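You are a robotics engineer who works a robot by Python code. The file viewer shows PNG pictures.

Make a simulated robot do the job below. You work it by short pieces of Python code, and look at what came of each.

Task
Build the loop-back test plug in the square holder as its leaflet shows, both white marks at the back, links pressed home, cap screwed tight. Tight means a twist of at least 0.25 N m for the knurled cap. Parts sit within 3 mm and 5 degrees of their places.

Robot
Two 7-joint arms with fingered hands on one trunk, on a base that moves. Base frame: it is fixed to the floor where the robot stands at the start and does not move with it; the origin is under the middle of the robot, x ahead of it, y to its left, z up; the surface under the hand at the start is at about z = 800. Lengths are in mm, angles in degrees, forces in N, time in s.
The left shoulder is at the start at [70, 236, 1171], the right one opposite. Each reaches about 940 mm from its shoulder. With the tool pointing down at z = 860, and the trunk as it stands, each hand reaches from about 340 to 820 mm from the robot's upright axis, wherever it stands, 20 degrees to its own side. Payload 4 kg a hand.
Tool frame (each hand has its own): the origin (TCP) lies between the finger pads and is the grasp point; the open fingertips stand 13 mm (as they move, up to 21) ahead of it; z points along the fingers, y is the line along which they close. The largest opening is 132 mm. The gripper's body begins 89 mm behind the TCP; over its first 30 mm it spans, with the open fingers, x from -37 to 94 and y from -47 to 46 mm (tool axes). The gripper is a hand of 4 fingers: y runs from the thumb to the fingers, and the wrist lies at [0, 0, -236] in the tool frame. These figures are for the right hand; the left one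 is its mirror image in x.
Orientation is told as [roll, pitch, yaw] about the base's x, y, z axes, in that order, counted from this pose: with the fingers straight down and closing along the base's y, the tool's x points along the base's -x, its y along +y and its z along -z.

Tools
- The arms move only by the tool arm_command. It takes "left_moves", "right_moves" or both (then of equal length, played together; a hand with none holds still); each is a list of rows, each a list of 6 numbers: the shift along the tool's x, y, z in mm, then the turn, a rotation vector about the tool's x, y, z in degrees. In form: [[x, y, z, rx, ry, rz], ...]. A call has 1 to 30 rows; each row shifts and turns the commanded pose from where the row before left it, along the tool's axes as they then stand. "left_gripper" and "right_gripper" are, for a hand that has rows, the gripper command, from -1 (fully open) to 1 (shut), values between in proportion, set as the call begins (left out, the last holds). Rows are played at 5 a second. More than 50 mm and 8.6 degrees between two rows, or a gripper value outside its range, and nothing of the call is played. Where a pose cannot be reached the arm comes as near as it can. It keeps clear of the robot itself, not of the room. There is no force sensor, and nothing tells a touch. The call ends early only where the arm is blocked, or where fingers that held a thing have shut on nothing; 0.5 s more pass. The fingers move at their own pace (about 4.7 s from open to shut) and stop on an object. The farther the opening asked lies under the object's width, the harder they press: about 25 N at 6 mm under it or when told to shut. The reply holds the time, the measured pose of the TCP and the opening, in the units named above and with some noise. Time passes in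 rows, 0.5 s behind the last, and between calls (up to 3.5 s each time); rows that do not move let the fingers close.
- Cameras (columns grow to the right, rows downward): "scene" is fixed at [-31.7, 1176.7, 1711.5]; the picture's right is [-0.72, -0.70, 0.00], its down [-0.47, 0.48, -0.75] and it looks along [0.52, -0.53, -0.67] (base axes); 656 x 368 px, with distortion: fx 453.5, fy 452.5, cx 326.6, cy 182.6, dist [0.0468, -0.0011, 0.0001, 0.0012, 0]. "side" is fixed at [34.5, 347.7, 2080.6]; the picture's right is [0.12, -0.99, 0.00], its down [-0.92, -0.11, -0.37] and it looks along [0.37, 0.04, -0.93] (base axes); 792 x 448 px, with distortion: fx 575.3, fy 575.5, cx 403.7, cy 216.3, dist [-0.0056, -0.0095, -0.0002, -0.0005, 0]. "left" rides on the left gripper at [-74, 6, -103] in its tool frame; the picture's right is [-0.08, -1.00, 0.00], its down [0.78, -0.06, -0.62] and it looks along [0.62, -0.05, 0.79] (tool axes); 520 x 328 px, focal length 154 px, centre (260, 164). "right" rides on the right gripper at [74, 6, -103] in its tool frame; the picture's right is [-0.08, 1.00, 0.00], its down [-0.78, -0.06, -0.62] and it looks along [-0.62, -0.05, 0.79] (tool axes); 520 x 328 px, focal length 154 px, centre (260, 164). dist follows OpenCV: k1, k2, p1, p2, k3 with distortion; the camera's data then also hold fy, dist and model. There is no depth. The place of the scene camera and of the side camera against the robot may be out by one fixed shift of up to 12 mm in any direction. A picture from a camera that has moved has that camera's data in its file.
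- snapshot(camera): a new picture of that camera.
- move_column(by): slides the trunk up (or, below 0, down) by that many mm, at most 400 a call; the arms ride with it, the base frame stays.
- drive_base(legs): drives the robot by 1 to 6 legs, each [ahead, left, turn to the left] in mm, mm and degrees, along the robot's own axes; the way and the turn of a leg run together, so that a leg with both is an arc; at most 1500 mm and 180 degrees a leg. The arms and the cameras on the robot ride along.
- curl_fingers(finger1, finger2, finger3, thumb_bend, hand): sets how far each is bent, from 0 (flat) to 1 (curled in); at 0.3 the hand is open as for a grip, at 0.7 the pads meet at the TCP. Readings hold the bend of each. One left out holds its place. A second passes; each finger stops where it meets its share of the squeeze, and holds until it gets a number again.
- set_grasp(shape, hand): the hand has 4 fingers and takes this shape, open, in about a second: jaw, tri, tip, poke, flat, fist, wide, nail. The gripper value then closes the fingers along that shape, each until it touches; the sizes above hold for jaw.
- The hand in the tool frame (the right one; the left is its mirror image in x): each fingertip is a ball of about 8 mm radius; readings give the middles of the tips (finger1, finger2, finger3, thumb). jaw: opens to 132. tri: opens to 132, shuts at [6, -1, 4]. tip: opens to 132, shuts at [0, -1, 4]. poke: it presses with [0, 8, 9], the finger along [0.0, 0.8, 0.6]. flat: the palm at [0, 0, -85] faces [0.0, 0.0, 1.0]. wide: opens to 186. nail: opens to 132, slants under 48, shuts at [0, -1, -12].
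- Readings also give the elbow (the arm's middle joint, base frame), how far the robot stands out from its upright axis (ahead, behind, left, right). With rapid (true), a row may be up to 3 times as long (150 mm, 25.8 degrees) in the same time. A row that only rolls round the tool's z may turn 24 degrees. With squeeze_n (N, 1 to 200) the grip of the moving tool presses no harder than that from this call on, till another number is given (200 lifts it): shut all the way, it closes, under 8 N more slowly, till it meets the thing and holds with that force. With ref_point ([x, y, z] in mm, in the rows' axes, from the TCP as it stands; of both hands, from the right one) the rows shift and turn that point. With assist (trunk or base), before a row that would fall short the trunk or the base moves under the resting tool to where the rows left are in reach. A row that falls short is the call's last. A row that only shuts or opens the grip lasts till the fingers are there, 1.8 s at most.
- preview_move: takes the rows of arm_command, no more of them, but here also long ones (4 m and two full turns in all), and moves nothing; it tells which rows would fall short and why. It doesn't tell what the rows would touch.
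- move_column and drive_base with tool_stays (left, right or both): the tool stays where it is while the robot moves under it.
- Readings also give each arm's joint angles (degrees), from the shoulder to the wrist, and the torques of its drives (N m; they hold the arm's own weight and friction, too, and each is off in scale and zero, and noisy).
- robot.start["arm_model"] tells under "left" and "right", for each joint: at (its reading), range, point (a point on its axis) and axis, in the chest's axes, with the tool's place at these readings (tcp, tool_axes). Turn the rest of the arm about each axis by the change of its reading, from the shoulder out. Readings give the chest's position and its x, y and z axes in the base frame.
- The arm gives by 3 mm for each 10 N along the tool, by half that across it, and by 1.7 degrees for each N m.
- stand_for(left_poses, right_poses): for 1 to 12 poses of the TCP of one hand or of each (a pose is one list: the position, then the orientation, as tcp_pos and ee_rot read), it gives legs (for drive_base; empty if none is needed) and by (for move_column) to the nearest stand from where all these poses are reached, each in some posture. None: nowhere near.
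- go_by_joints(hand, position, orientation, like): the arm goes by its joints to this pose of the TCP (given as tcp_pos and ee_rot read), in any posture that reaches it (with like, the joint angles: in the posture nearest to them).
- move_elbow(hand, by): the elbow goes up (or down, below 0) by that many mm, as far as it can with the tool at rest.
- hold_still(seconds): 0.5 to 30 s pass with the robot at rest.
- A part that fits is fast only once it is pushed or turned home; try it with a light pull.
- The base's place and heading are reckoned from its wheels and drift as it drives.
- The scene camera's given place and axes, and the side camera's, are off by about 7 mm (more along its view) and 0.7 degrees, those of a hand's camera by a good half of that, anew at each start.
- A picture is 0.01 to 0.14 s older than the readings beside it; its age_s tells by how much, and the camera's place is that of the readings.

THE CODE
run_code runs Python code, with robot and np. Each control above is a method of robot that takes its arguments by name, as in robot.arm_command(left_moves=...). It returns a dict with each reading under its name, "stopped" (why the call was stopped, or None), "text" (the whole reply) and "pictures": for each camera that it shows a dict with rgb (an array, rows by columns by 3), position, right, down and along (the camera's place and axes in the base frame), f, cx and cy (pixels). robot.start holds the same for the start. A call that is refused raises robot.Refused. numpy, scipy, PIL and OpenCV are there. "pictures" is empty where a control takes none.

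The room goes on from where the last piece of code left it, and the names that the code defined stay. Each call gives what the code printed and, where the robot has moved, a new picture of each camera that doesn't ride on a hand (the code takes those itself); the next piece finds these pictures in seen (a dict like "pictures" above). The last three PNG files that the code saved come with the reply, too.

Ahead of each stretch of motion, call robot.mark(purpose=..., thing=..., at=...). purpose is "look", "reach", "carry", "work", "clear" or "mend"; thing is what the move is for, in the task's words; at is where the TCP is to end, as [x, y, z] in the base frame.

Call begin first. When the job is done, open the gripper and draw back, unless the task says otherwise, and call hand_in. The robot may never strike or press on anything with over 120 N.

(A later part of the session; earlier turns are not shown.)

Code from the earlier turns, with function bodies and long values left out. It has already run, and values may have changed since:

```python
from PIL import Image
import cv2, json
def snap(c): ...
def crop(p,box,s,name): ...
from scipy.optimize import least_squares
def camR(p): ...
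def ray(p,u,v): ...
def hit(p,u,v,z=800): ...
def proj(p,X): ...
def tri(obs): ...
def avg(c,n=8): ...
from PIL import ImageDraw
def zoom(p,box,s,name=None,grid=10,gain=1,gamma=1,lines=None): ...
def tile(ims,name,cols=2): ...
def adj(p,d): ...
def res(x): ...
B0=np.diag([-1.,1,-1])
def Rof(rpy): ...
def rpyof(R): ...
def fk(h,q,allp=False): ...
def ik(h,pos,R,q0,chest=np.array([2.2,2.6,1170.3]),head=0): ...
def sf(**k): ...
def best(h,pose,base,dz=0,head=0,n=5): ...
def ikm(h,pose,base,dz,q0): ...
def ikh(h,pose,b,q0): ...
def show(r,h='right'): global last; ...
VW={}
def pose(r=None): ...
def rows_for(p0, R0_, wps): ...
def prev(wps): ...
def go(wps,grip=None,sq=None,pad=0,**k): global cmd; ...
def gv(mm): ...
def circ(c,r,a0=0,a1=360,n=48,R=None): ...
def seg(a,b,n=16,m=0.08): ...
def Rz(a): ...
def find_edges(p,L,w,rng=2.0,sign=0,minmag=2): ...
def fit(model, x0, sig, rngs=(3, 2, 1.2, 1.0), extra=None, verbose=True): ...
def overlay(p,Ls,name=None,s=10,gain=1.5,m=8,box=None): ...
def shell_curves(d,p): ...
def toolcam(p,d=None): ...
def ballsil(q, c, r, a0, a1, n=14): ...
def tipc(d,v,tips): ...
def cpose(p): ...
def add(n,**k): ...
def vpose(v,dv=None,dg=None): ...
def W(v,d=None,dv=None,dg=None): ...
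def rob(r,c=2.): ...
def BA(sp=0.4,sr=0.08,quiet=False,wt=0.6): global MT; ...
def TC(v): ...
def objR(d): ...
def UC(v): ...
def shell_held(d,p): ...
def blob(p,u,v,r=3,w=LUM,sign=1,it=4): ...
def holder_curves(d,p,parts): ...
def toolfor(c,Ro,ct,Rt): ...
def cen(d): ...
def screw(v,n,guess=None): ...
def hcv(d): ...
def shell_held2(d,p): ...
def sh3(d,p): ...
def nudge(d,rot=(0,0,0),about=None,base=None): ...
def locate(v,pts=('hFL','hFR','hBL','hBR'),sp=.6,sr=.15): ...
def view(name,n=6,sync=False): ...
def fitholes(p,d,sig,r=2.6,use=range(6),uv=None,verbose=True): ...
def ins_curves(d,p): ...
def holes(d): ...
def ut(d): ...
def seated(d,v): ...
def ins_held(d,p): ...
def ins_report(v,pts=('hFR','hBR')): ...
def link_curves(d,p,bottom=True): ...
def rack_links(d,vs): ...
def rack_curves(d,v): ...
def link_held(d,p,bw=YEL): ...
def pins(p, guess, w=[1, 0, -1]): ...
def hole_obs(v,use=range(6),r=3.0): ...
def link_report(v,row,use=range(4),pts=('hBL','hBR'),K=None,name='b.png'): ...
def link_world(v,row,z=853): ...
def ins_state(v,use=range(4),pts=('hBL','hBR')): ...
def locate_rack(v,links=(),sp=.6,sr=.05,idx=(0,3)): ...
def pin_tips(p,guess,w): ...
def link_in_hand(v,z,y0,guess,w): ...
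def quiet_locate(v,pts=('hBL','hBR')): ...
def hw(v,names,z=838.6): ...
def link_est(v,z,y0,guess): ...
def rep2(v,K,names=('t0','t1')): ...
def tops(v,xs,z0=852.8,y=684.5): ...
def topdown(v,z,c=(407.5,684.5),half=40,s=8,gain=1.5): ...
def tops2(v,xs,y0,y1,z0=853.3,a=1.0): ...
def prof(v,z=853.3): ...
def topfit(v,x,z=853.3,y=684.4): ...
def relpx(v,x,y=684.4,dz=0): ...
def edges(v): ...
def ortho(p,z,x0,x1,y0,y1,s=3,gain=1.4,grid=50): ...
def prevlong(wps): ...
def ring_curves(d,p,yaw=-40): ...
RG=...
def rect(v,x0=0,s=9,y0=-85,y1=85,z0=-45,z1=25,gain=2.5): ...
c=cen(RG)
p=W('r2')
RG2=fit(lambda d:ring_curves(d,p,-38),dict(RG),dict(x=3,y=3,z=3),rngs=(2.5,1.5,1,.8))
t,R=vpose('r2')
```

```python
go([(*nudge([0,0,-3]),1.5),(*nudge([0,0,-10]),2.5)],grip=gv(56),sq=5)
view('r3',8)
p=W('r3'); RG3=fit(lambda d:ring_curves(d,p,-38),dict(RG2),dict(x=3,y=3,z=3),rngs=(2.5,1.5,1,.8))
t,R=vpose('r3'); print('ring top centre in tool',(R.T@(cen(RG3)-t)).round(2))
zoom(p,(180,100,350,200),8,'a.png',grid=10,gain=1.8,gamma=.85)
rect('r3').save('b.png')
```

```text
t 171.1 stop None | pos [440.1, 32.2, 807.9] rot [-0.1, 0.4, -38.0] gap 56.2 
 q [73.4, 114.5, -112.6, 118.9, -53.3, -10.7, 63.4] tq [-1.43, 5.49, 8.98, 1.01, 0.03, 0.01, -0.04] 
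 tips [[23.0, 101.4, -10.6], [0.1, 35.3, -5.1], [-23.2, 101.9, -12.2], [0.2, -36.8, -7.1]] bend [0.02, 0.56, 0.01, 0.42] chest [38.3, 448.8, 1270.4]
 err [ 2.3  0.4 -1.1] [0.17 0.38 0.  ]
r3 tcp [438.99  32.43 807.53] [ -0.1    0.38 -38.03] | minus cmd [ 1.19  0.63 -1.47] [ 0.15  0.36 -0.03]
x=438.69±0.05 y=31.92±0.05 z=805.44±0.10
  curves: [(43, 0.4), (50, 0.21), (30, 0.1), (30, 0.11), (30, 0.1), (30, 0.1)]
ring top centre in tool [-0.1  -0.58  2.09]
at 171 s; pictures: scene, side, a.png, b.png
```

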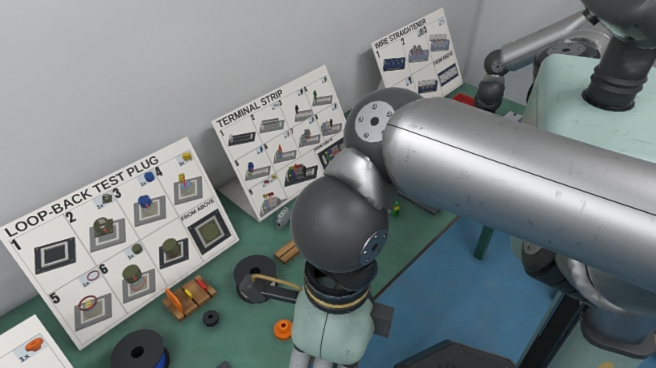

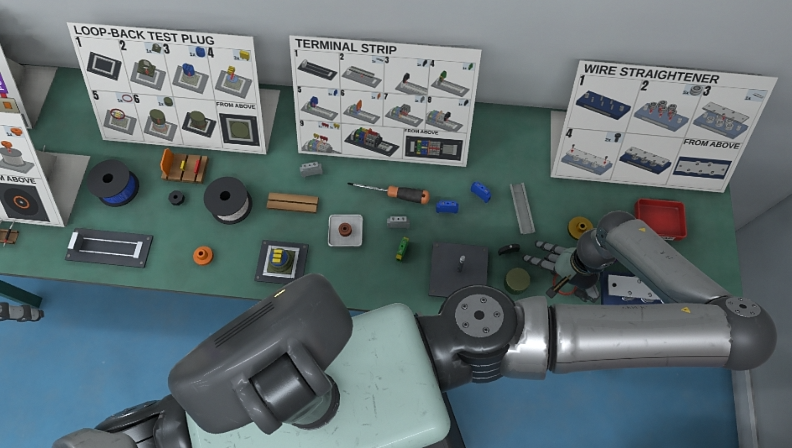

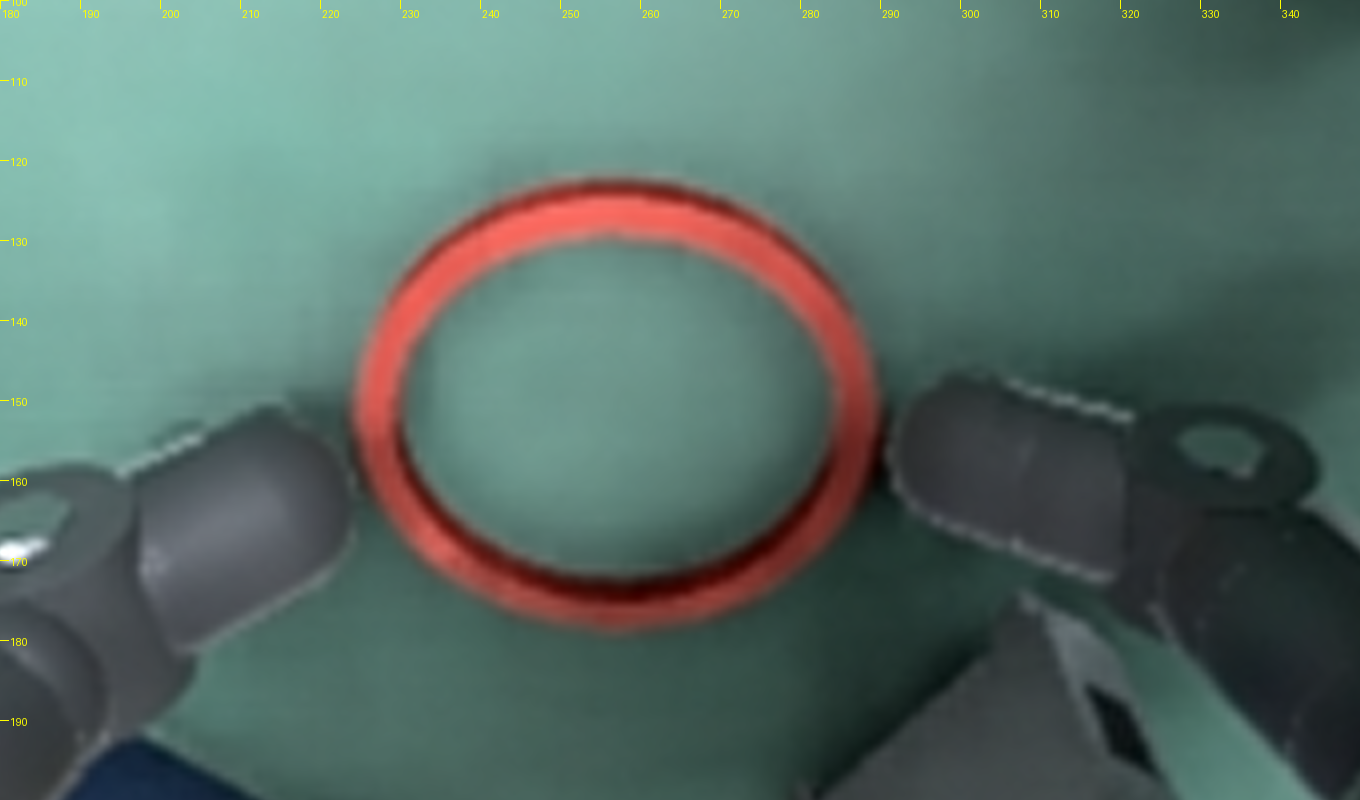

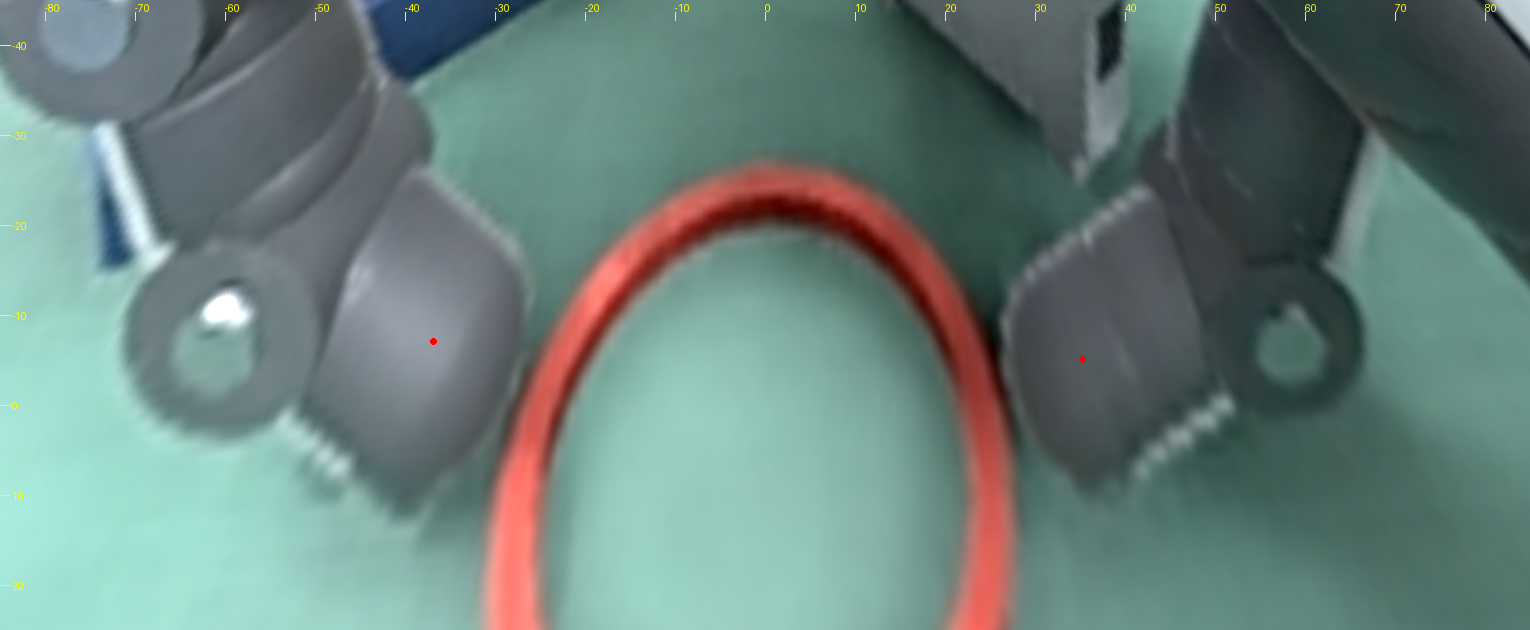

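```python
go([(*nudge([0,0,-5.8]),1.5)],grip=gv(53),sq=5)
view('r4',8)
p=W('r4'); RG4=fit(lambda d:ring_curves(d,p,-38),dict(RG3),dict(x=3,y=3,z=3),rngs=(2.5,1.5,1,.8))
t,R=vpose('r4'); print('ring top centre in tool',(R.T@(cen(RG4)-t)).round(2))
zoom(p,(180,100,350,200),8,'a.png',grid=10,gain=1.8,gamma=.85)
```

```text
t 172.4 stop None | pos [439.0, 30.2, 802.0] rot [-0.1, 0.4, -38.0] gap 51.7 
 q [73.3, 113.9, -113.6, 118.2, -52.2, -10.8, 63.1] tq [-0.99, 5.02, 8.25, 0.96, 0.16, -0.04, -0.11] 
 tips [[23.1, 102.1, -12.7], [0.3, 35.5, -7.9], [-23.2, 101.9, -12.2], [-0.8, -36.4, -8.5]] bend [0.0, 0.56, 0.01, 0.42] chest [38.3, 448.7, 1270.3]
 err [ 1.2 -1.6 -1.2] [0.17 0.38 0.  ]
r4 tcp [438.59  31.13 801.83] [ -0.1    0.41 -37.98] | minus cmd [ 0.79 -0.67 -1.37] [0.18 0.38 0.02]
x=438.08±0.05 y=30.64±0.05 z=804.86±0.10
  curves: [(41, 0.29), (50, 0.29), (30, 0.11), (30, 0.22), (30, 0.1), (30, 0.16)]
ring top centre in tool [ 0.12 -0.69 -3.02]
at 172 s; pictures: scene, side, a.png
```

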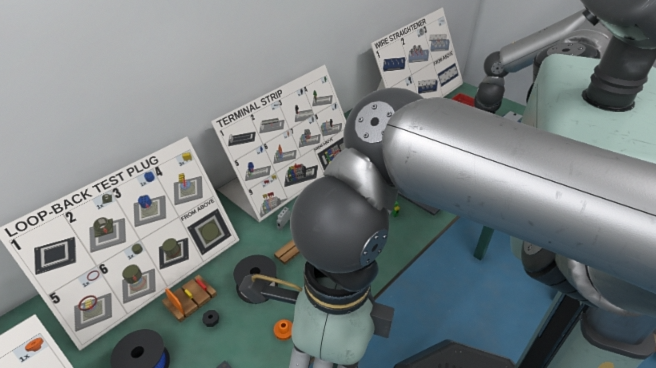

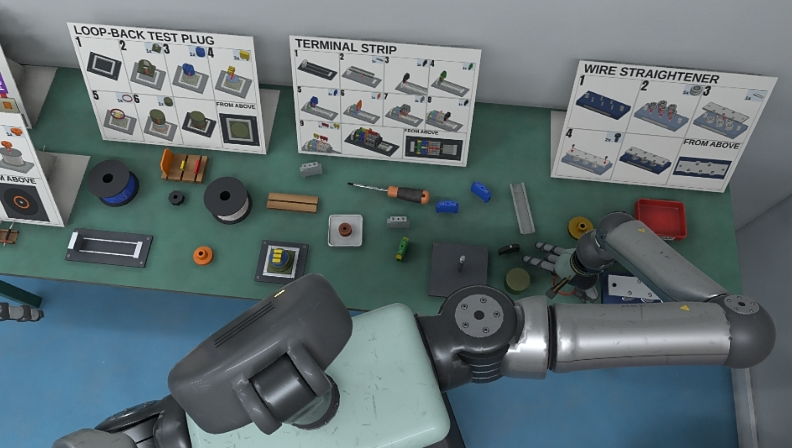

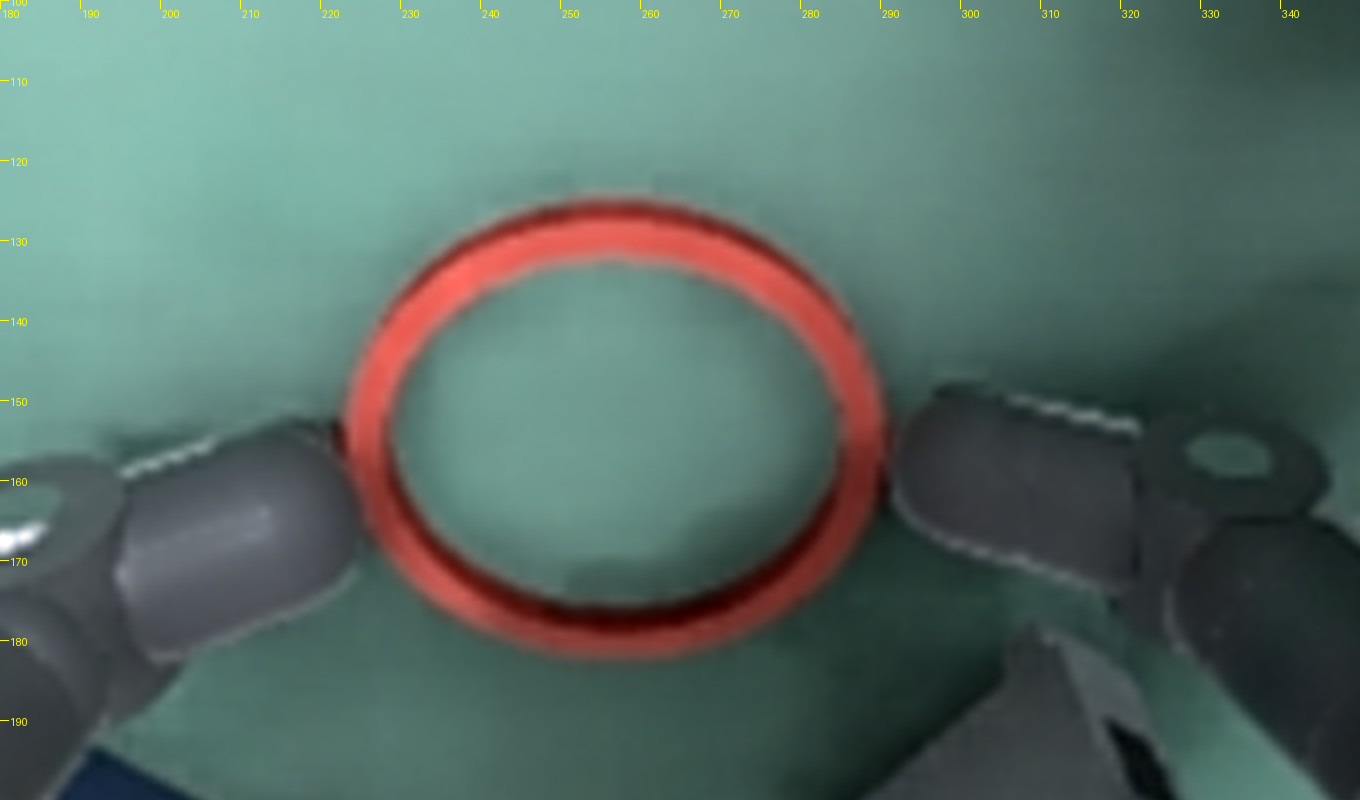

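```python
go([(*nudge([0,0,-1.6]),2)])
go([(*nudge([0,0,-1.6]),2)],grip=1,sq=5,pad=4)
view('r5',8)
p=W('r5'); RG5=fit(lambda d:ring_curves(d,p,-38),dict(RG4),dict(x=3,y=3,z=3),rngs=(2.5,1.5,1,.8))
t,R=vpose('r5'); print('ring top centre in tool',(R.T@(cen(RG5)-t)).round(2))
zoom(p,(180,100,350,200),8,'a.png',grid=10,gain=1.8,gamma=.85)
Image.fromarray(VW['r5']['rgb']).resize((1040,656),Image.BICUBIC).save('b.png')
```

```text
t 172.9 stop None | pos [438.9, 30.2, 801.5] rot [-0.1, 0.4, -38.1] gap 52.8 
 q [73.2, 113.8, -113.7, 118.2, -52.0, -11.0, 63.2] tq [-1.22, 4.36, 7.0, 1.48, 0.16, 0.16, -0.07] 
 tips [[22.7, 102.2, -11.6], [0.3, 35.5, -7.9], [-23.2, 101.9, -12.2], [-0.8, -36.4, -8.5]] bend [0.01, 0.56, 0.01, 0.42] chest [38.1, 448.9, 1270.5]
 err [ 1.1 -1.6 -0.1] [ 0.17  0.38 -0.1 ]
t 174.4 stop None | pos [441.6, 33.3, 800.9] rot [0.4, 0.2, -37.9] gap 46.8 
 q [73.3, 113.9, -114.0, 118.0, -51.1, -10.6, 62.7] tq [-2.36, 6.05, 6.1, 0.53, -0.49, -0.32, -0.12] 
 tips [[22.8, 93.9, -5.1], [0.1, 29.9, -10.8], [-23.3, 94.0, -4.9], [-0.1, -33.7, -11.5]] bend [0.1, 0.6, 0.09, 0.42] chest [38.0, 449.3, 1270.4]
 err [3.8 1.5 0.9] [ 0.44 -0.09  0.1 ]
r5 tcp [440.46  33.51 800.49] [  0.47   0.28 -37.91] | minus cmd [2.66 1.71 0.49] [ 0.55 -0.07  0.09]
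x=438.52±0.11 y=30.63±0.09 z=803.71±0.16
  curves: [(33, 0.21), (7, 0.39), (9, 0.3), (15, 0.41), (15, 0.31), (11, 0.3)]
ring top centre in tool [-0.22 -3.44 -3.24]
at 174 s; pictures: scene, side, a.png, b.png
```

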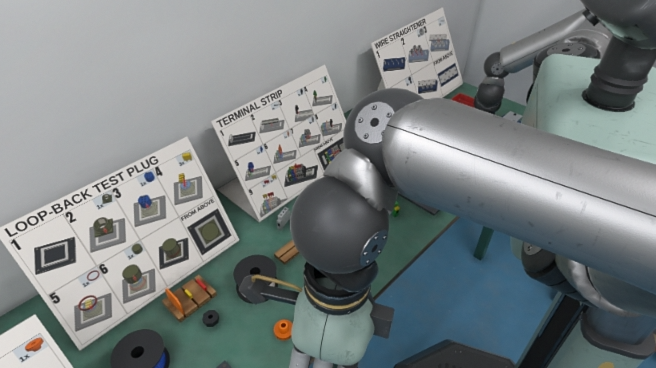

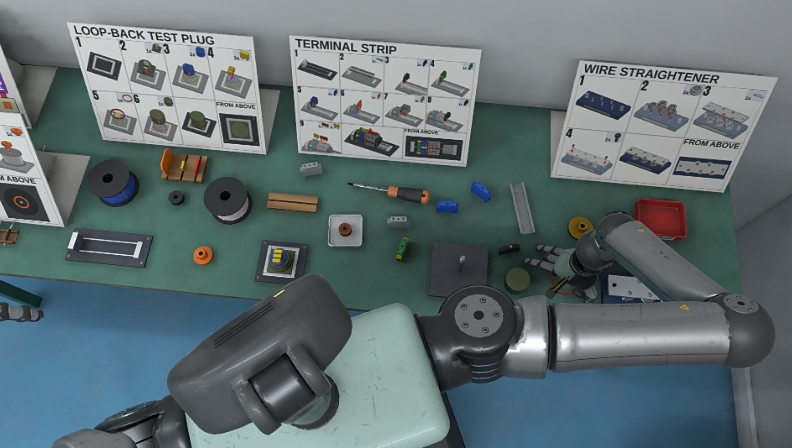

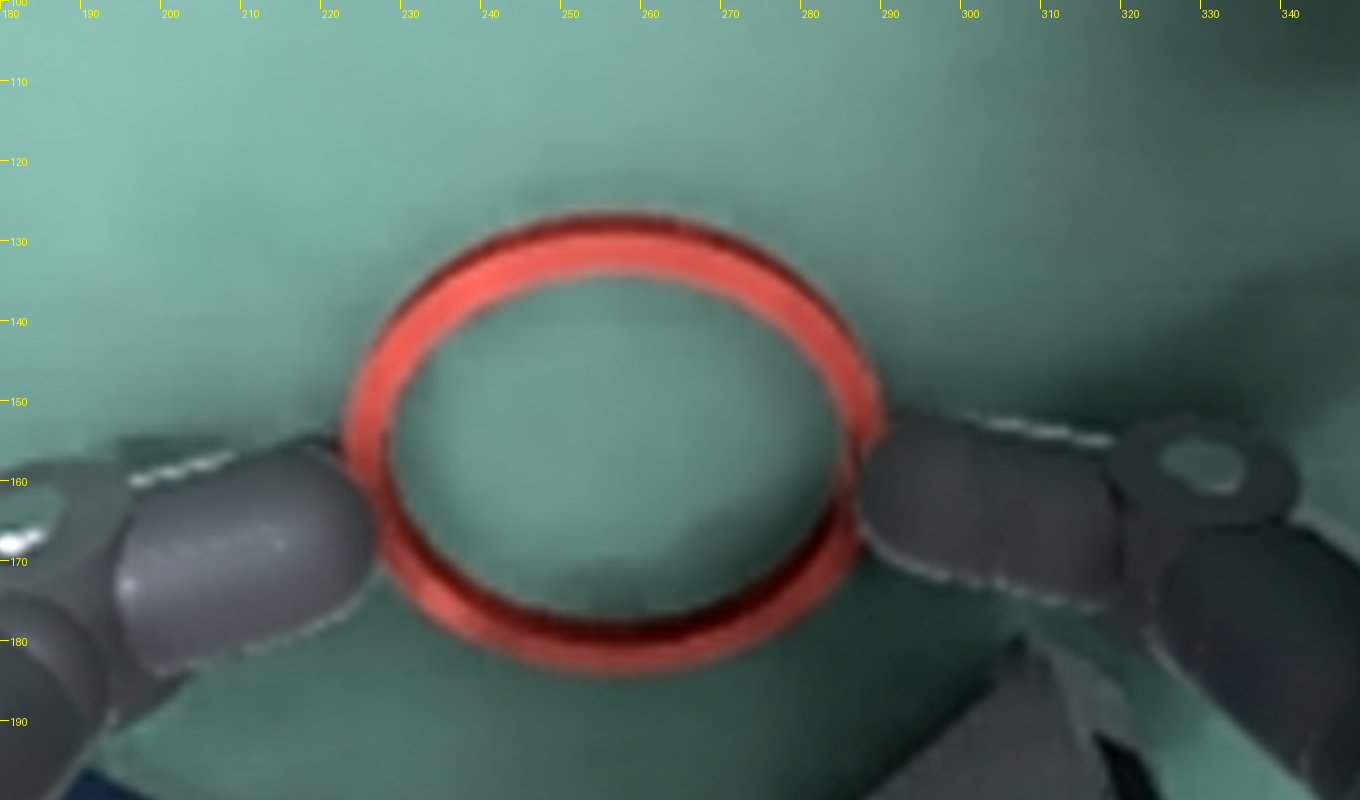

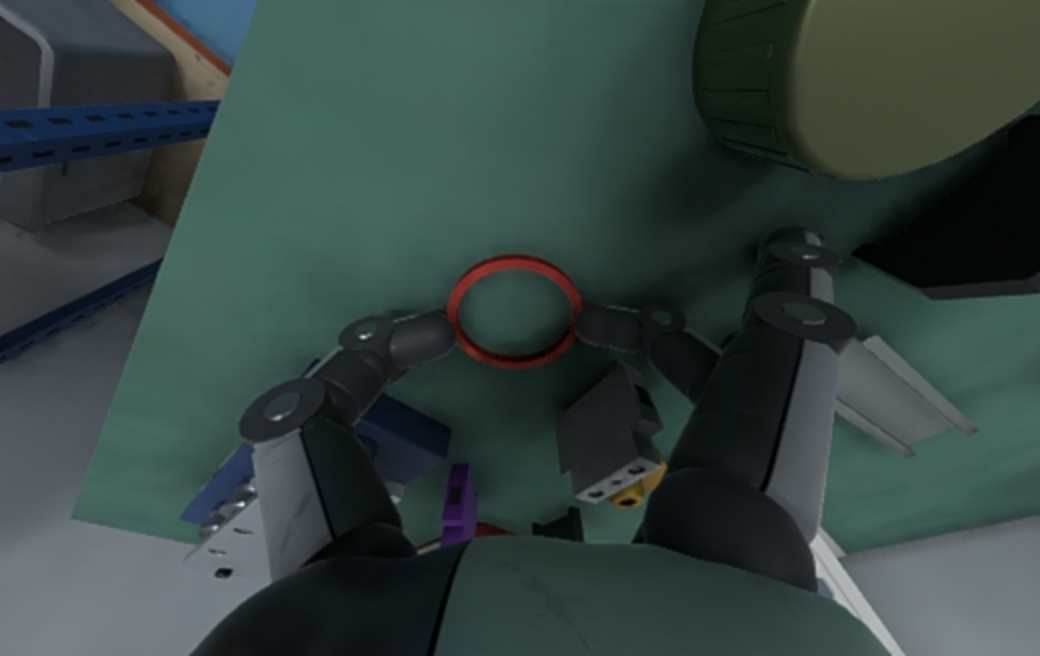

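```python
robot.mark(purpose='carry',thing='O-ring',at=[407.6,684.7,812.])
go([(*nudge([0,0,4]),4),(*nudge([0,0,28]),8)])
view('r6',8)
zoom(VW['r6'],(180,100,350,200),8,'a.png',grid=10,gain=1.8,gamma=.85)
Image.fromarray(VW['r6']['rgb']).resize((1040,656),Image.BICUBIC).save('b.png')
```

```text
t 175.6 stop None | pos [438.8, 31.4, 826.9] rot [-0.1, 0.3, -38.0] gap 46.8 
 q [74.6, 116.8, -109.7, 120.6, -57.4, -9.9, 63.7] tq [-1.5, 4.08, 9.5, 1.48, 0.02, 0.05, -0.11] 
 tips [[23.1, 85.6, -0.6], [0.1, 29.9, -10.8], [-22.9, 91.3, -3.3], [-0.1, -33.7, -11.5]] bend [0.16, 0.6, 0.12, 0.42] chest [39.5, 448.8, 1270.5]
 err [ 1.  -0.4 -1.1] [0.11 0.3  0.  ]
r6 tcp [438.16  31.35 826.9 ] [ -0.08   0.34 -38.06] | minus cmd [ 0.36 -0.45 -1.1 ] [ 0.15  0.32 -0.06]
at 176 s; pictures: scene, side, a.png, b.png
```

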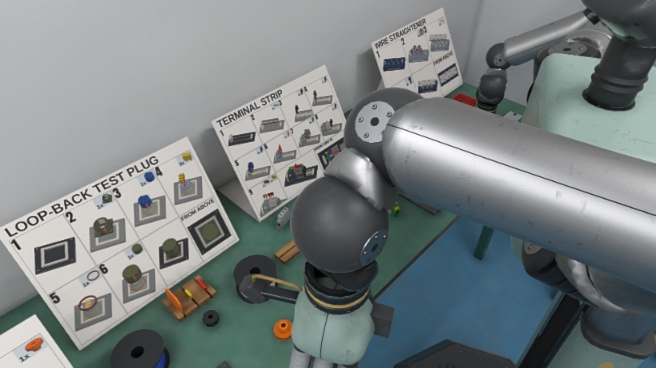

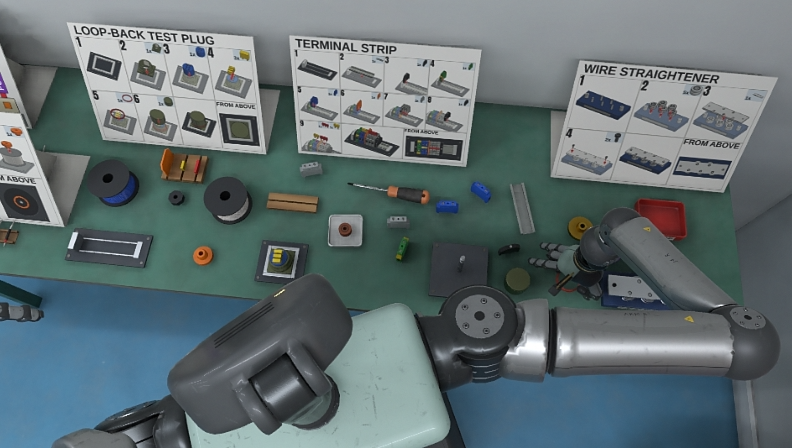

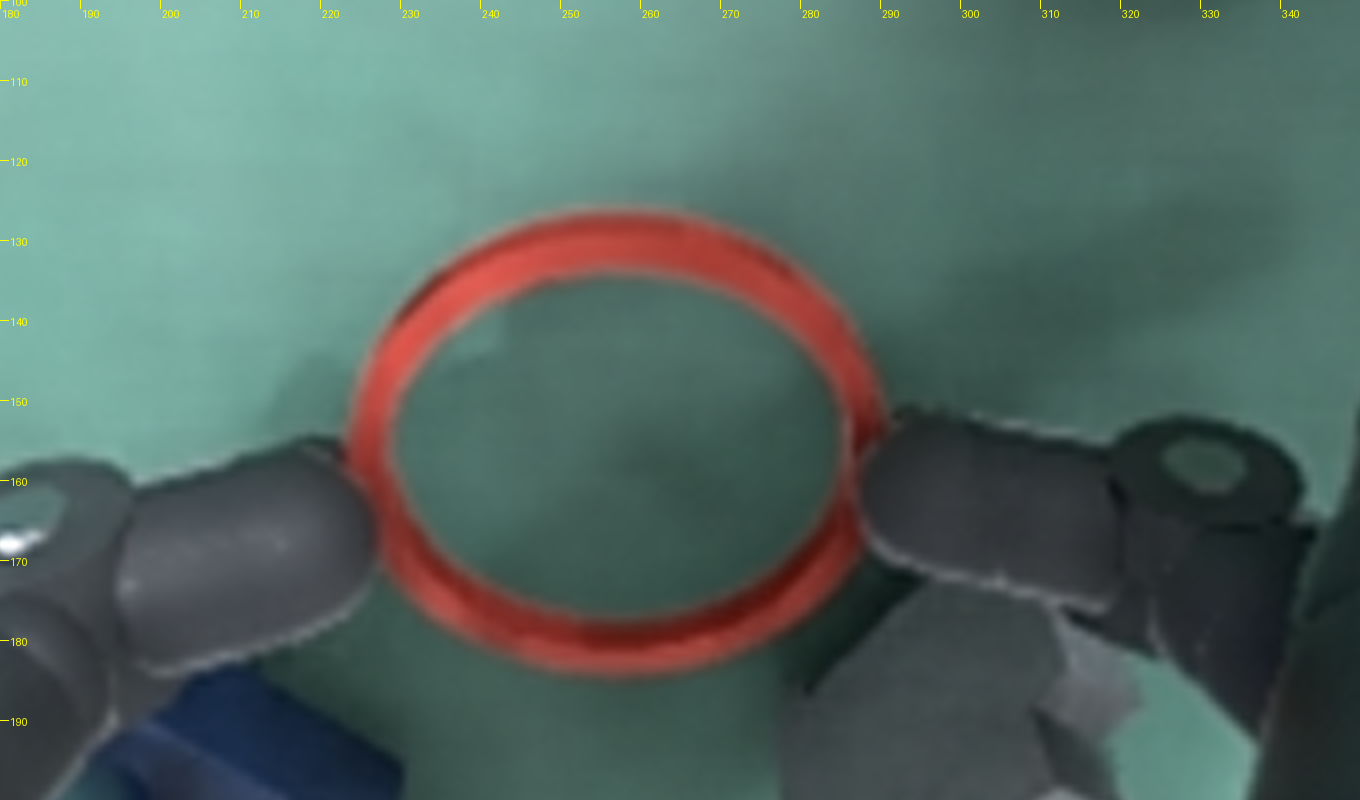

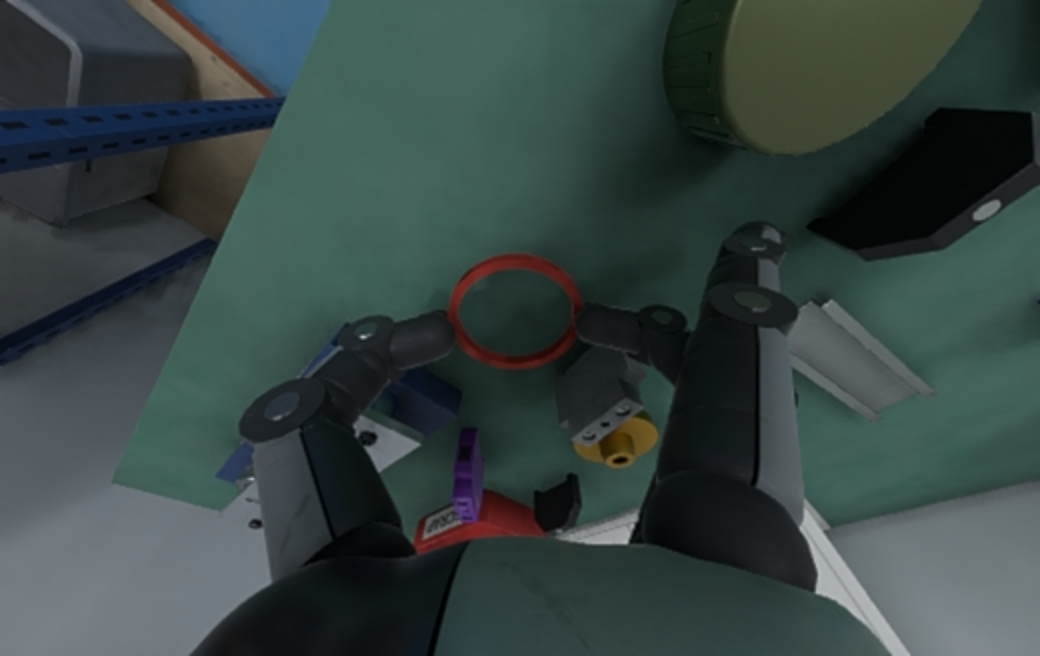

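```python
def ring_held(d,p,yaw=0):
    c=cen(d);R=objR(dict(d,a=yaw)); b=c-R@[0,0,d['h']]; G=[0,1,0.]
    return [(p,circ(c,d['ro'],-62,62,40,R),G,0),(p,circ(c,d['ri'],95,265,60,R),G,0),
            (p,circ(b,d['ri'],-70,70,40,R),G,0),(p,circ(b,d['ro'],110,250,50,R),G,0)]
for v,z in(('r2',-12.3),('r3',-2.1),('r4',3.2),('r5',4.6),('r6',4.6)):
    u=UC(v); RH=fit(lambda d:ring_held(d,u),dict(x=0,y=-.6,z=z,ro=27.1,ri=23.1,h=3.8,tx=0,ty=0),dict(x=3,y=3,z=3,ri=1,tx=5,ty=5,h=1),rngs=(2.5,1.5,1,.8))
zoom(u,(210,115,305,195),12,'a.png',grid=10,gain=1.6,lines=[c[1] for c in ring_held(RH,u)])
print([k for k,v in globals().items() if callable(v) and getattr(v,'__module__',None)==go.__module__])
```

```text
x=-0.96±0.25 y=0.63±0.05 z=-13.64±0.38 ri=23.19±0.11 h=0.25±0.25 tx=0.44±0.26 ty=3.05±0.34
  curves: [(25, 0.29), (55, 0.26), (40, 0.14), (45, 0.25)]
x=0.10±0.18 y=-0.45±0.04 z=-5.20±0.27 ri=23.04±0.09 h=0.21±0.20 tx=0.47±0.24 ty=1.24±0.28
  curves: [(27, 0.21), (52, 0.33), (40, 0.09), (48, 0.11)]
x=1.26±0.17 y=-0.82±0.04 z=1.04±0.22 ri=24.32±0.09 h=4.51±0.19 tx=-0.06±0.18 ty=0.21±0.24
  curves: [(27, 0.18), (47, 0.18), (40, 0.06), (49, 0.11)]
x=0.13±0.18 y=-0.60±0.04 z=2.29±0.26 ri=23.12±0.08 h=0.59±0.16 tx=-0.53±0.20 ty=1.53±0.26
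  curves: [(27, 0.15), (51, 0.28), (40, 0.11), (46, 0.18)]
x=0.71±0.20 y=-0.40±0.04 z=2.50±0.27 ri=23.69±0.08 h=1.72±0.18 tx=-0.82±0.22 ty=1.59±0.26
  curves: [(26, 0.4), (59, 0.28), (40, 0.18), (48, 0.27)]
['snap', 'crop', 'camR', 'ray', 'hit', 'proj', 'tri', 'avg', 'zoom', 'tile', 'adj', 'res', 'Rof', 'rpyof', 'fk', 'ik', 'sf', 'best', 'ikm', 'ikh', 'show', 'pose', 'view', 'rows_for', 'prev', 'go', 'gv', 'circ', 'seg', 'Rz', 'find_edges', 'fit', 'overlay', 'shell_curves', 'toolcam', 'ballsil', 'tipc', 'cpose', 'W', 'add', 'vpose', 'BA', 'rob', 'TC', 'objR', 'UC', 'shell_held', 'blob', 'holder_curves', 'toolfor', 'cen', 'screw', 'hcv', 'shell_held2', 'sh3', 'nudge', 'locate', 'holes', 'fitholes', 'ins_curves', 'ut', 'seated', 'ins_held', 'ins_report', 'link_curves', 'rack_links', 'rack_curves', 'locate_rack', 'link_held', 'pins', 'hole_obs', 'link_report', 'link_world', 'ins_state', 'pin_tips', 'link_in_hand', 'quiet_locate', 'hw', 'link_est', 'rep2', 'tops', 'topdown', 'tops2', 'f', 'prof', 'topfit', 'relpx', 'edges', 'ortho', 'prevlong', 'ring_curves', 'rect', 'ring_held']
at 176 s; pictures: a.png
```

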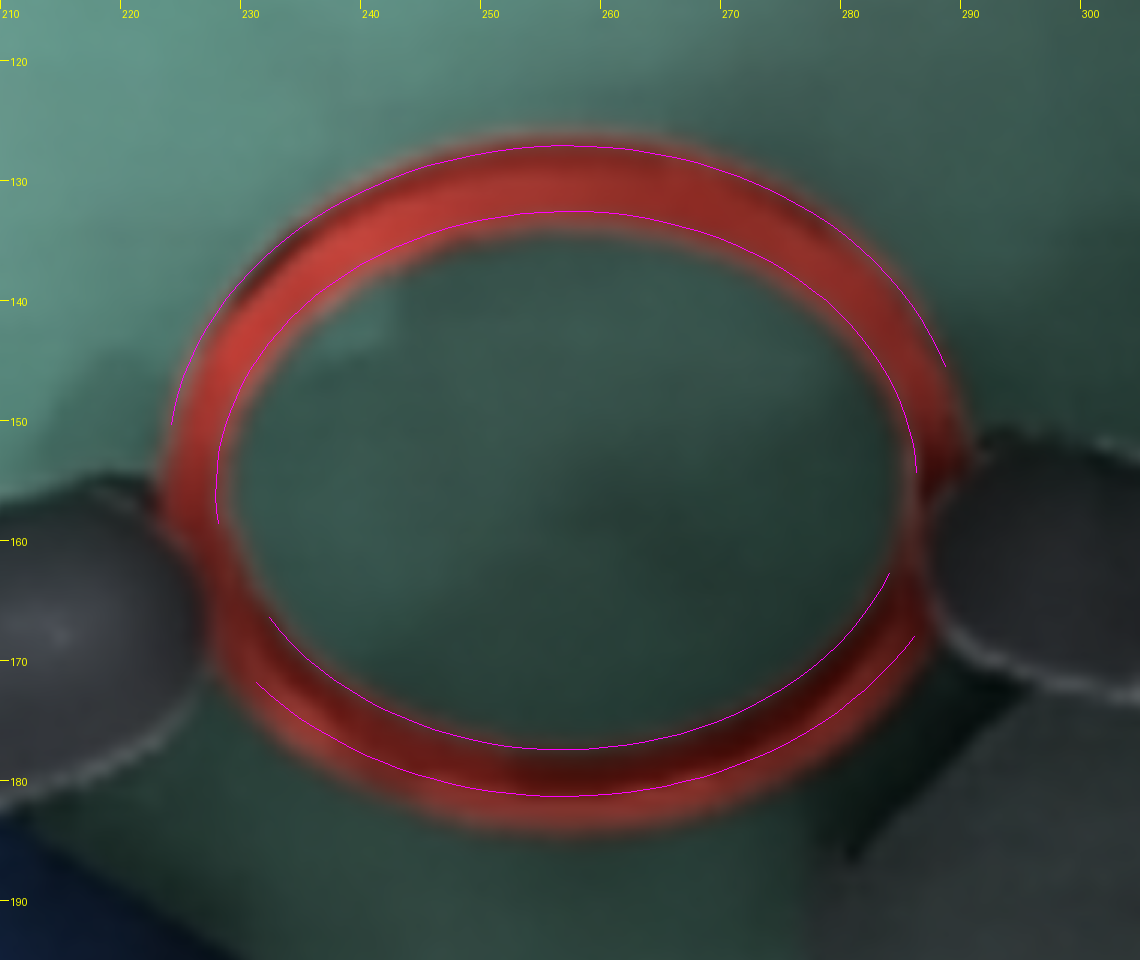

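```python
from scipy.ndimage import gaussian_filter
def rays(p,box,ss):
    x0,y0,x1,y1=box; u=x0+(np.arange((x1-x0)*ss)+.5)/ss-.5; v=y0+(np.arange((y1-y0)*ss)+.5)/ss-.5; U,V=np.meshgrid(u,v)
    return ((U-p['cx'])/p['f'])[...,None]*p['right']+((V-p['cy'])/p.get('fy',p['f']))[...,None]*p['down']+p['along']
def disc(p,D,c,R,z,r,w=.25):
    o=R.T@(p['position']-c); d=D@R; t=(z-o[2])/d[...,2]; q=np.hypot(o[0]+t*d[...,0],o[1]+t*d[...,1]); return np.clip(.5+(r-q)/w,0,1)
def tube_masks(p,D,d):
    c=cen(d);R=objR(dict(d,a=0)); To,Ti,Bo,Bi=[disc(p,D,c,R,z,r,.35) for z,r in((0,d['ro']),(0,d['ri']),(-d['h'],d['ro']),(-d['h'],d['ri']))]
    return [To-Ti,Ti*(1-Bi),Bo*(1-To)]
def synth_res(p,box,masks,ss,valid,sig):
    x0,y0,x1,y1=box; a=p['f32'][y0:y1,x0:x1]; Yc=a@[.299,.587,.114]; chs=[gaussian_filter(Yc,.7),a[...,0]-Yc]
    H,W_=Yc.shape; U,V=np.meshgrid(np.linspace(-1,1,W_),np.linspace(-1,1,H)); out=[]
    for I,s in zip(chs,sig):
        M=[gaussian_filter(m.reshape(H,ss,W_,ss).mean((1,3)),s) for m in masks]; bg=1-sum(M)
        cols=[m*b for m in M for b in(1,U,V,U*U,U*V)]+[bg*U**i*V**j for i in range(5) for j in range(5-i)]
        A=np.stack([c[valid] for c in cols],1); k=np.linalg.lstsq(A,I[valid],rcond=None)[0]; out.append(A@k-I[valid])
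    return np.concatenate(out)
def ring_valid(v,p,box,D,d,ss):
    from scipy.ndimage import binary_dilation
    H,W_=box[3]-box[1],box[2]-box[0]; m=sum(tube_masks(p,D,d)).reshape(H,ss,W_,ss).mean((1,3))>.1; m=binary_dilation(m,iterations=3)
    q=TC(v); D1=rays(q,box,1); D1/=np.linalg.norm(D1,axis=2)[...,None]
    for t,r,s in((VW[v]['tips'][1],10.5,1),(VW[v]['tips'][3],12.5,-1)):
        for k in(0,5,10):
            w=t+[0,s*k,0]-q['position']; m&=np.linalg.norm(np.cross(D1,w),axis=2)>r
    return m
print({k:UC('r6')[k] for k in UC('r6') if k in('f','fy','cx','cy','dist')})
vs=['r1','r2','r3','r4','r5','r6']; ss=3; dat={}
init={'r1':(-1.2,0,-59.3),'r2':(0,.5,-12.3),'r3':(.1,-.58,-2.1),'r4':(-.1,-.7,3.1),'r5':(-.1,-.6,4.6),'r6':(-.1,-.4,4.6)}
for v in vs:
    u=UC(v); d=dict(zip('xyz',init[v]),ro=27.1,ri=23.1,h=3.8); uv=proj(u,circ(cen(d),27)); box=(int(uv[:,0].min())-6,int(uv[:,1].min())-8,int(uv[:,0].max())+7,int(uv[:,1].max())+7)
    D=rays(u,box,ss); dat[v]=(u,box,D,ring_valid(v,u,box,D,d,ss))
def unp(x,i): return dict(zip(('x','y','z','tx','ty'),x[5+5*i:10+5*i]),ro=x[0],ri=x[1],h=x[2])
def fr(x):
    o=[]
    for i,v in enumerate(vs):
        u,box,D,val=dat[v]; o.append(synth_res(u,box,tube_masks(u,D,unp(x,i)),ss,val,x[3:5])/8)
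    zz=np.array([unp(x,i)['z']+VW[v]['cmd'][0][2] for i,v in enumerate(vs[:3])]); zz[0]-=.6
    return np.concatenate(o+[(zz-zz.mean())/.3])
x0=np.r_[27.1,23.1,3.8,.8,1.1,np.concatenate([list(init[v])+[0,0] for v in vs])]
def jac(f,h=.03):
    def J(x):
        f0=f(x); return np.stack([(f(x+h*e)-f0)/h for e in np.eye(len(x))],1)
    return J
s=least_squares(fr,x0,jac(fr),max_nfev=8); print(s.x[:5].round(2),np.sqrt(2*s.cost/len(s.fun))*8)
for i,v in enumerate(vs):
    d=unp(s.x,i); t,R=vpose(v); print(v,s.x[5+5*i:10+5*i].round(2),'world',(t+R@B0@cen(d)).round(2),'normal deg',np.degrees((R@B0@objR(dict(d,a=0)))[:2,2]).round(2))
RH=unp(s.x,5); RSIG=s.x[3:5]
```

```text
{'f': 153.7, 'cx': 259.5, 'cy': 163.5}
[27.08 23.58  4.62  0.82  1.2 ] 2.3590851114531306
r1 [-4.20e-01  6.00e-02 -6.02e+01 -6.50e-01 -4.70e-01] world [438.65  31.36 803.87] normal deg [0.23 0.71]
r2 [  0.97   0.54 -13.38  -0.3   -0.52] world [439.36  32.29 804.33] normal deg [0.15 0.41]
r3 [ 1.13 -0.68 -3.13 -0.13 -0.59] world [439.44  31.21 804.39] normal deg [-0.02  0.31]
r4 [ 0.77 -0.75  2.32 -0.42 -0.5 ] world [438.75  30.05 804.14] normal deg [0.25 0.46]
r5 [ 1.22 -0.68  4.19 -0.87 -0.53] world [441.    32.19 804.67] normal deg [0.05 0.46]
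r6 [ 1.28 -0.38  4.07 -1.26 -0.97] world [438.95  30.26 830.97] normal deg [0.34 1.44]
at 176 s; pictures: none, as the robot has not moved
```

```python
for k,v in list(globals().items()):
    if isinstance(v,dict) and any(kk in v for kk in('r','R','rt','rb','ro')) and len(v)<30 and not k.startswith('_'): print(k,{a:(round(float(b),2) if np.isscalar(b) else '..') for a,b in v.items()})
for v in('v0','v1','v1b','v2','R0','v3','v4','h1','h2','h3','h4','h5','h6','i1','n4','p1','p4'): print(v,vpose(v)[0].round(0),rpyof(vpose(v)[1]).round(0))
ims=[]
for v in('p1','p2','p4','r0'):
    p=W(v); u,w=proj(p,np.array([[407.6,684.7,826]]))[0].astype(int); ims.append(zoom(p,(u-30,w-30,u+30,w+30),10,None,gain=1.8,gamma=.85))
tile(ims,'a.png')
```

```text
SH {'x': 802.57, 'y': 166.86, 'z': 829.7, 'a': 74.05, 'ri': 19.7, 'ro': 23.27, 'w': 55.74, 'H': 28.63}
M0 {'mx': 0.0, 'my': 0.0, 'mz': 0.0, 'ax': 0.0, 'ay': 0.0, 'az': 0.0, 'r': 8.0, 'rt': 8.5}
MT {'mx': 0.29, 'my': 1.11, 'mz': -0.01, 'ax': -0.12, 'ay': -0.63, 'az': 0.01, 'r': 8.1, 'rt': 9.72}
s3 {'x': 802.24, 'y': 165.73, 'z': 829.7, 'a': 73.97, 'ri': 19.68, 'ro': 23.11, 'w': 55.74, 'H': 28.06}
s4 {'x': 803.27, 'y': 166.64, 'z': 828.44, 'a': 73.98, 'ri': 19.77, 'ro': 23.34, 'w': 56.21, 'H': 28.65}
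sv {'x': -1.7, 'y': 0.51, 'z': 5.89, 'a': 53.57, 'tx': 0.0, 'ty': 0.0, 'ri': 19.68, 'ro': 23.11, 'w': 55.74, 'H': 27.67, 'rb': 15.18, 'hl': 24.0}
sh {'x': 0.69, 'y': 0.02, 'z': 0.87, 'a': 54.25, 'tx': -1.97, 'ty': 0.34, 'ri': 19.68, 'ro': 23.11, 'w': 55.74, 'H': 27.67, 'rb': 15.18, 'hl': 24.0}
s2 {'x': 0.02, 'y': -0.19, 'z': 2.07, 'a': 54.48, 'tx': -3.32, 'ty': 1.79, 'ri': 19.68, 'ro': 23.11, 'w': 55.8, 'H': 29.0, 'rb': 15.18, 'hl': 24.0, 'b': 0.3}
sv2 {'x': -1.85, 'y': 0.4, 'z': 6.1, 'a': 54.21, 'tx': 0.0, 'ty': 0.0, 'ri': 19.68, 'ro': 23.11, 'w': 55.8, 'H': 25.98, 'rb': 15.18, 'hl': 24.0, 'b': 0.25}
IN {'x': 495.25, 'y': -303.58, 'z': 827.88, 'a': 189.57, 'px': 10.5, 'py': 10.0, 'r': 19.66, 'H': 25.97, 'off': -1.0}
I2 {'x': 1.05, 'y': -0.35, 'z': 3.41, 'a': 270.26, 'px': 10.5, 'py': 10.0, 'r': 19.66, 'H': 25.97, 'off': -1.0}
I2b {'x': 1.16, 'y': -0.42, 'z': 3.41, 'a': 270.26, 'px': 10.5, 'py': 10.0, 'r': 19.51, 'H': 26.31, 'off': -1.0}
I3 {'x': 1.02, 'y': -2.2, 'z': 3.9, 'a': 269.83, 'px': 10.5, 'py': 10.0, 'r': 19.66, 'H': 25.97, 'off': -1.0}
I4 {'x': 0.84, 'y': -2.67, 'z': 4.26, 'a': 269.57, 'px': 10.5, 'py': 10.0, 'r': 19.66, 'H': 25.97, 'off': -1.0}
J1 {'x': 0.81, 'y': -2.56, 'z': 3.89, 'a': 268.89, 'px': 10.5, 'py': 10.0, 'r': 19.66, 'H': 25.97, 'off': -1.0}
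I {'x': 0.81, 'y': -2.56, 'z': 3.89, 'a': 268.89, 'px': 10.5, 'py': 10.0, 'r': 19.66, 'H': 25.97, 'off': -1.0}
Ih {'x': 0.8, 'y': -2.5, 'z': 4.0, 'a': 269.1, 'px': 10.5, 'py': 10.0, 'r': 19.5, 'H': 26.2, 'off': -1.0, 'tx': 0.3, 'ty': 0.2}
IS {'x': 407.34, 'y': 684.57, 'z': 838.73, 'a': 1.13, 'px': 10.4, 'py': 9.94, 'r': 19.66, 'H': 25.97, 'off': -1.0}
I9 {'x': 407.74, 'y': 684.4, 'z': 838.23, 'a': -0.82, 'px': 10.4, 'py': 9.94, 'r': 19.66, 'H': 25.97, 'off': -1.0}
SP {'x': 535.25, 'y': 835.2, 'z': 855.49, 'r': 50.13}
d {'x': 1.28, 'y': -0.38, 'z': 4.07, 'tx': -1.26, 'ty': -0.97, 'ro': 27.08, 'ri': 23.58, 'h': 4.62}
RG {'x': 438.16, 'y': 31.81, 'z': 804.7, 'ro': 26.7, 'ri': 23.18, 'h': 3.81}
RG2 {'x': 438.59, 'y': 32.85, 'z': 805.43, 'ro': 26.7, 'ri': 23.18, 'h': 3.81}
RG3 {'x': 438.69, 'y': 31.92, 'z': 805.44, 'ro': 26.7, 'ri': 23.18, 'h': 3.81}
RG4 {'x': 438.08, 'y': 30.64, 'z': 804.86, 'ro': 26.7, 'ri': 23.18, 'h': 3.81}
RG5 {'x': 438.52, 'y': 30.63, 'z': 803.71, 'ro': 26.7, 'ri': 23.18, 'h': 3.81}
RH {'x': 1.28, 'y': -0.38, 'z': 4.07, 'tx': -1.26, 'ty': -0.97, 'ro': 27.08, 'ri': 23.58, 'h': 4.62}
v0 [ 533.  707. 1224.] [-0.  0. 26.]
v1 [719. 157. 964.] [ 0.  0. 20.]
v1b [718. 157. 963.] [ 0.  0. 20.]
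v2 [790. 159. 873.] [ 0.  0. 20.]
R0 [ 565.   24. 1123.] [-0. -0.  1.]
v3 [804. 166. 824.] [-0.  0. 20.]
v4 [803. 167. 825.] [ 0. -0. 20.]
h1 [408. 688. 907.] [  0.   0. -53.]
h2 [406. 684. 846.] [  1.   0. -53.]
h3 [408. 685. 840.] [  2.  -1. -53.]
h4 [408. 685. 835.] [  2.  -1. -53.]
h5 [407. 685. 834.] [  2.  -1. -53.]
h6 [408. 685. 883.] [ -0.  -0. -45.]
i1 [ 495. -302.  877.] [  0.   0. -80.]
n4 [548. 726. 874.] [   0.   -0. -179.]
p1 [559. 684. 847.] [   0.   -0. -179.]
p4 [546. 684. 875.] [  -0.   -0. -179.]
at 176 s; pictures: a.png
```

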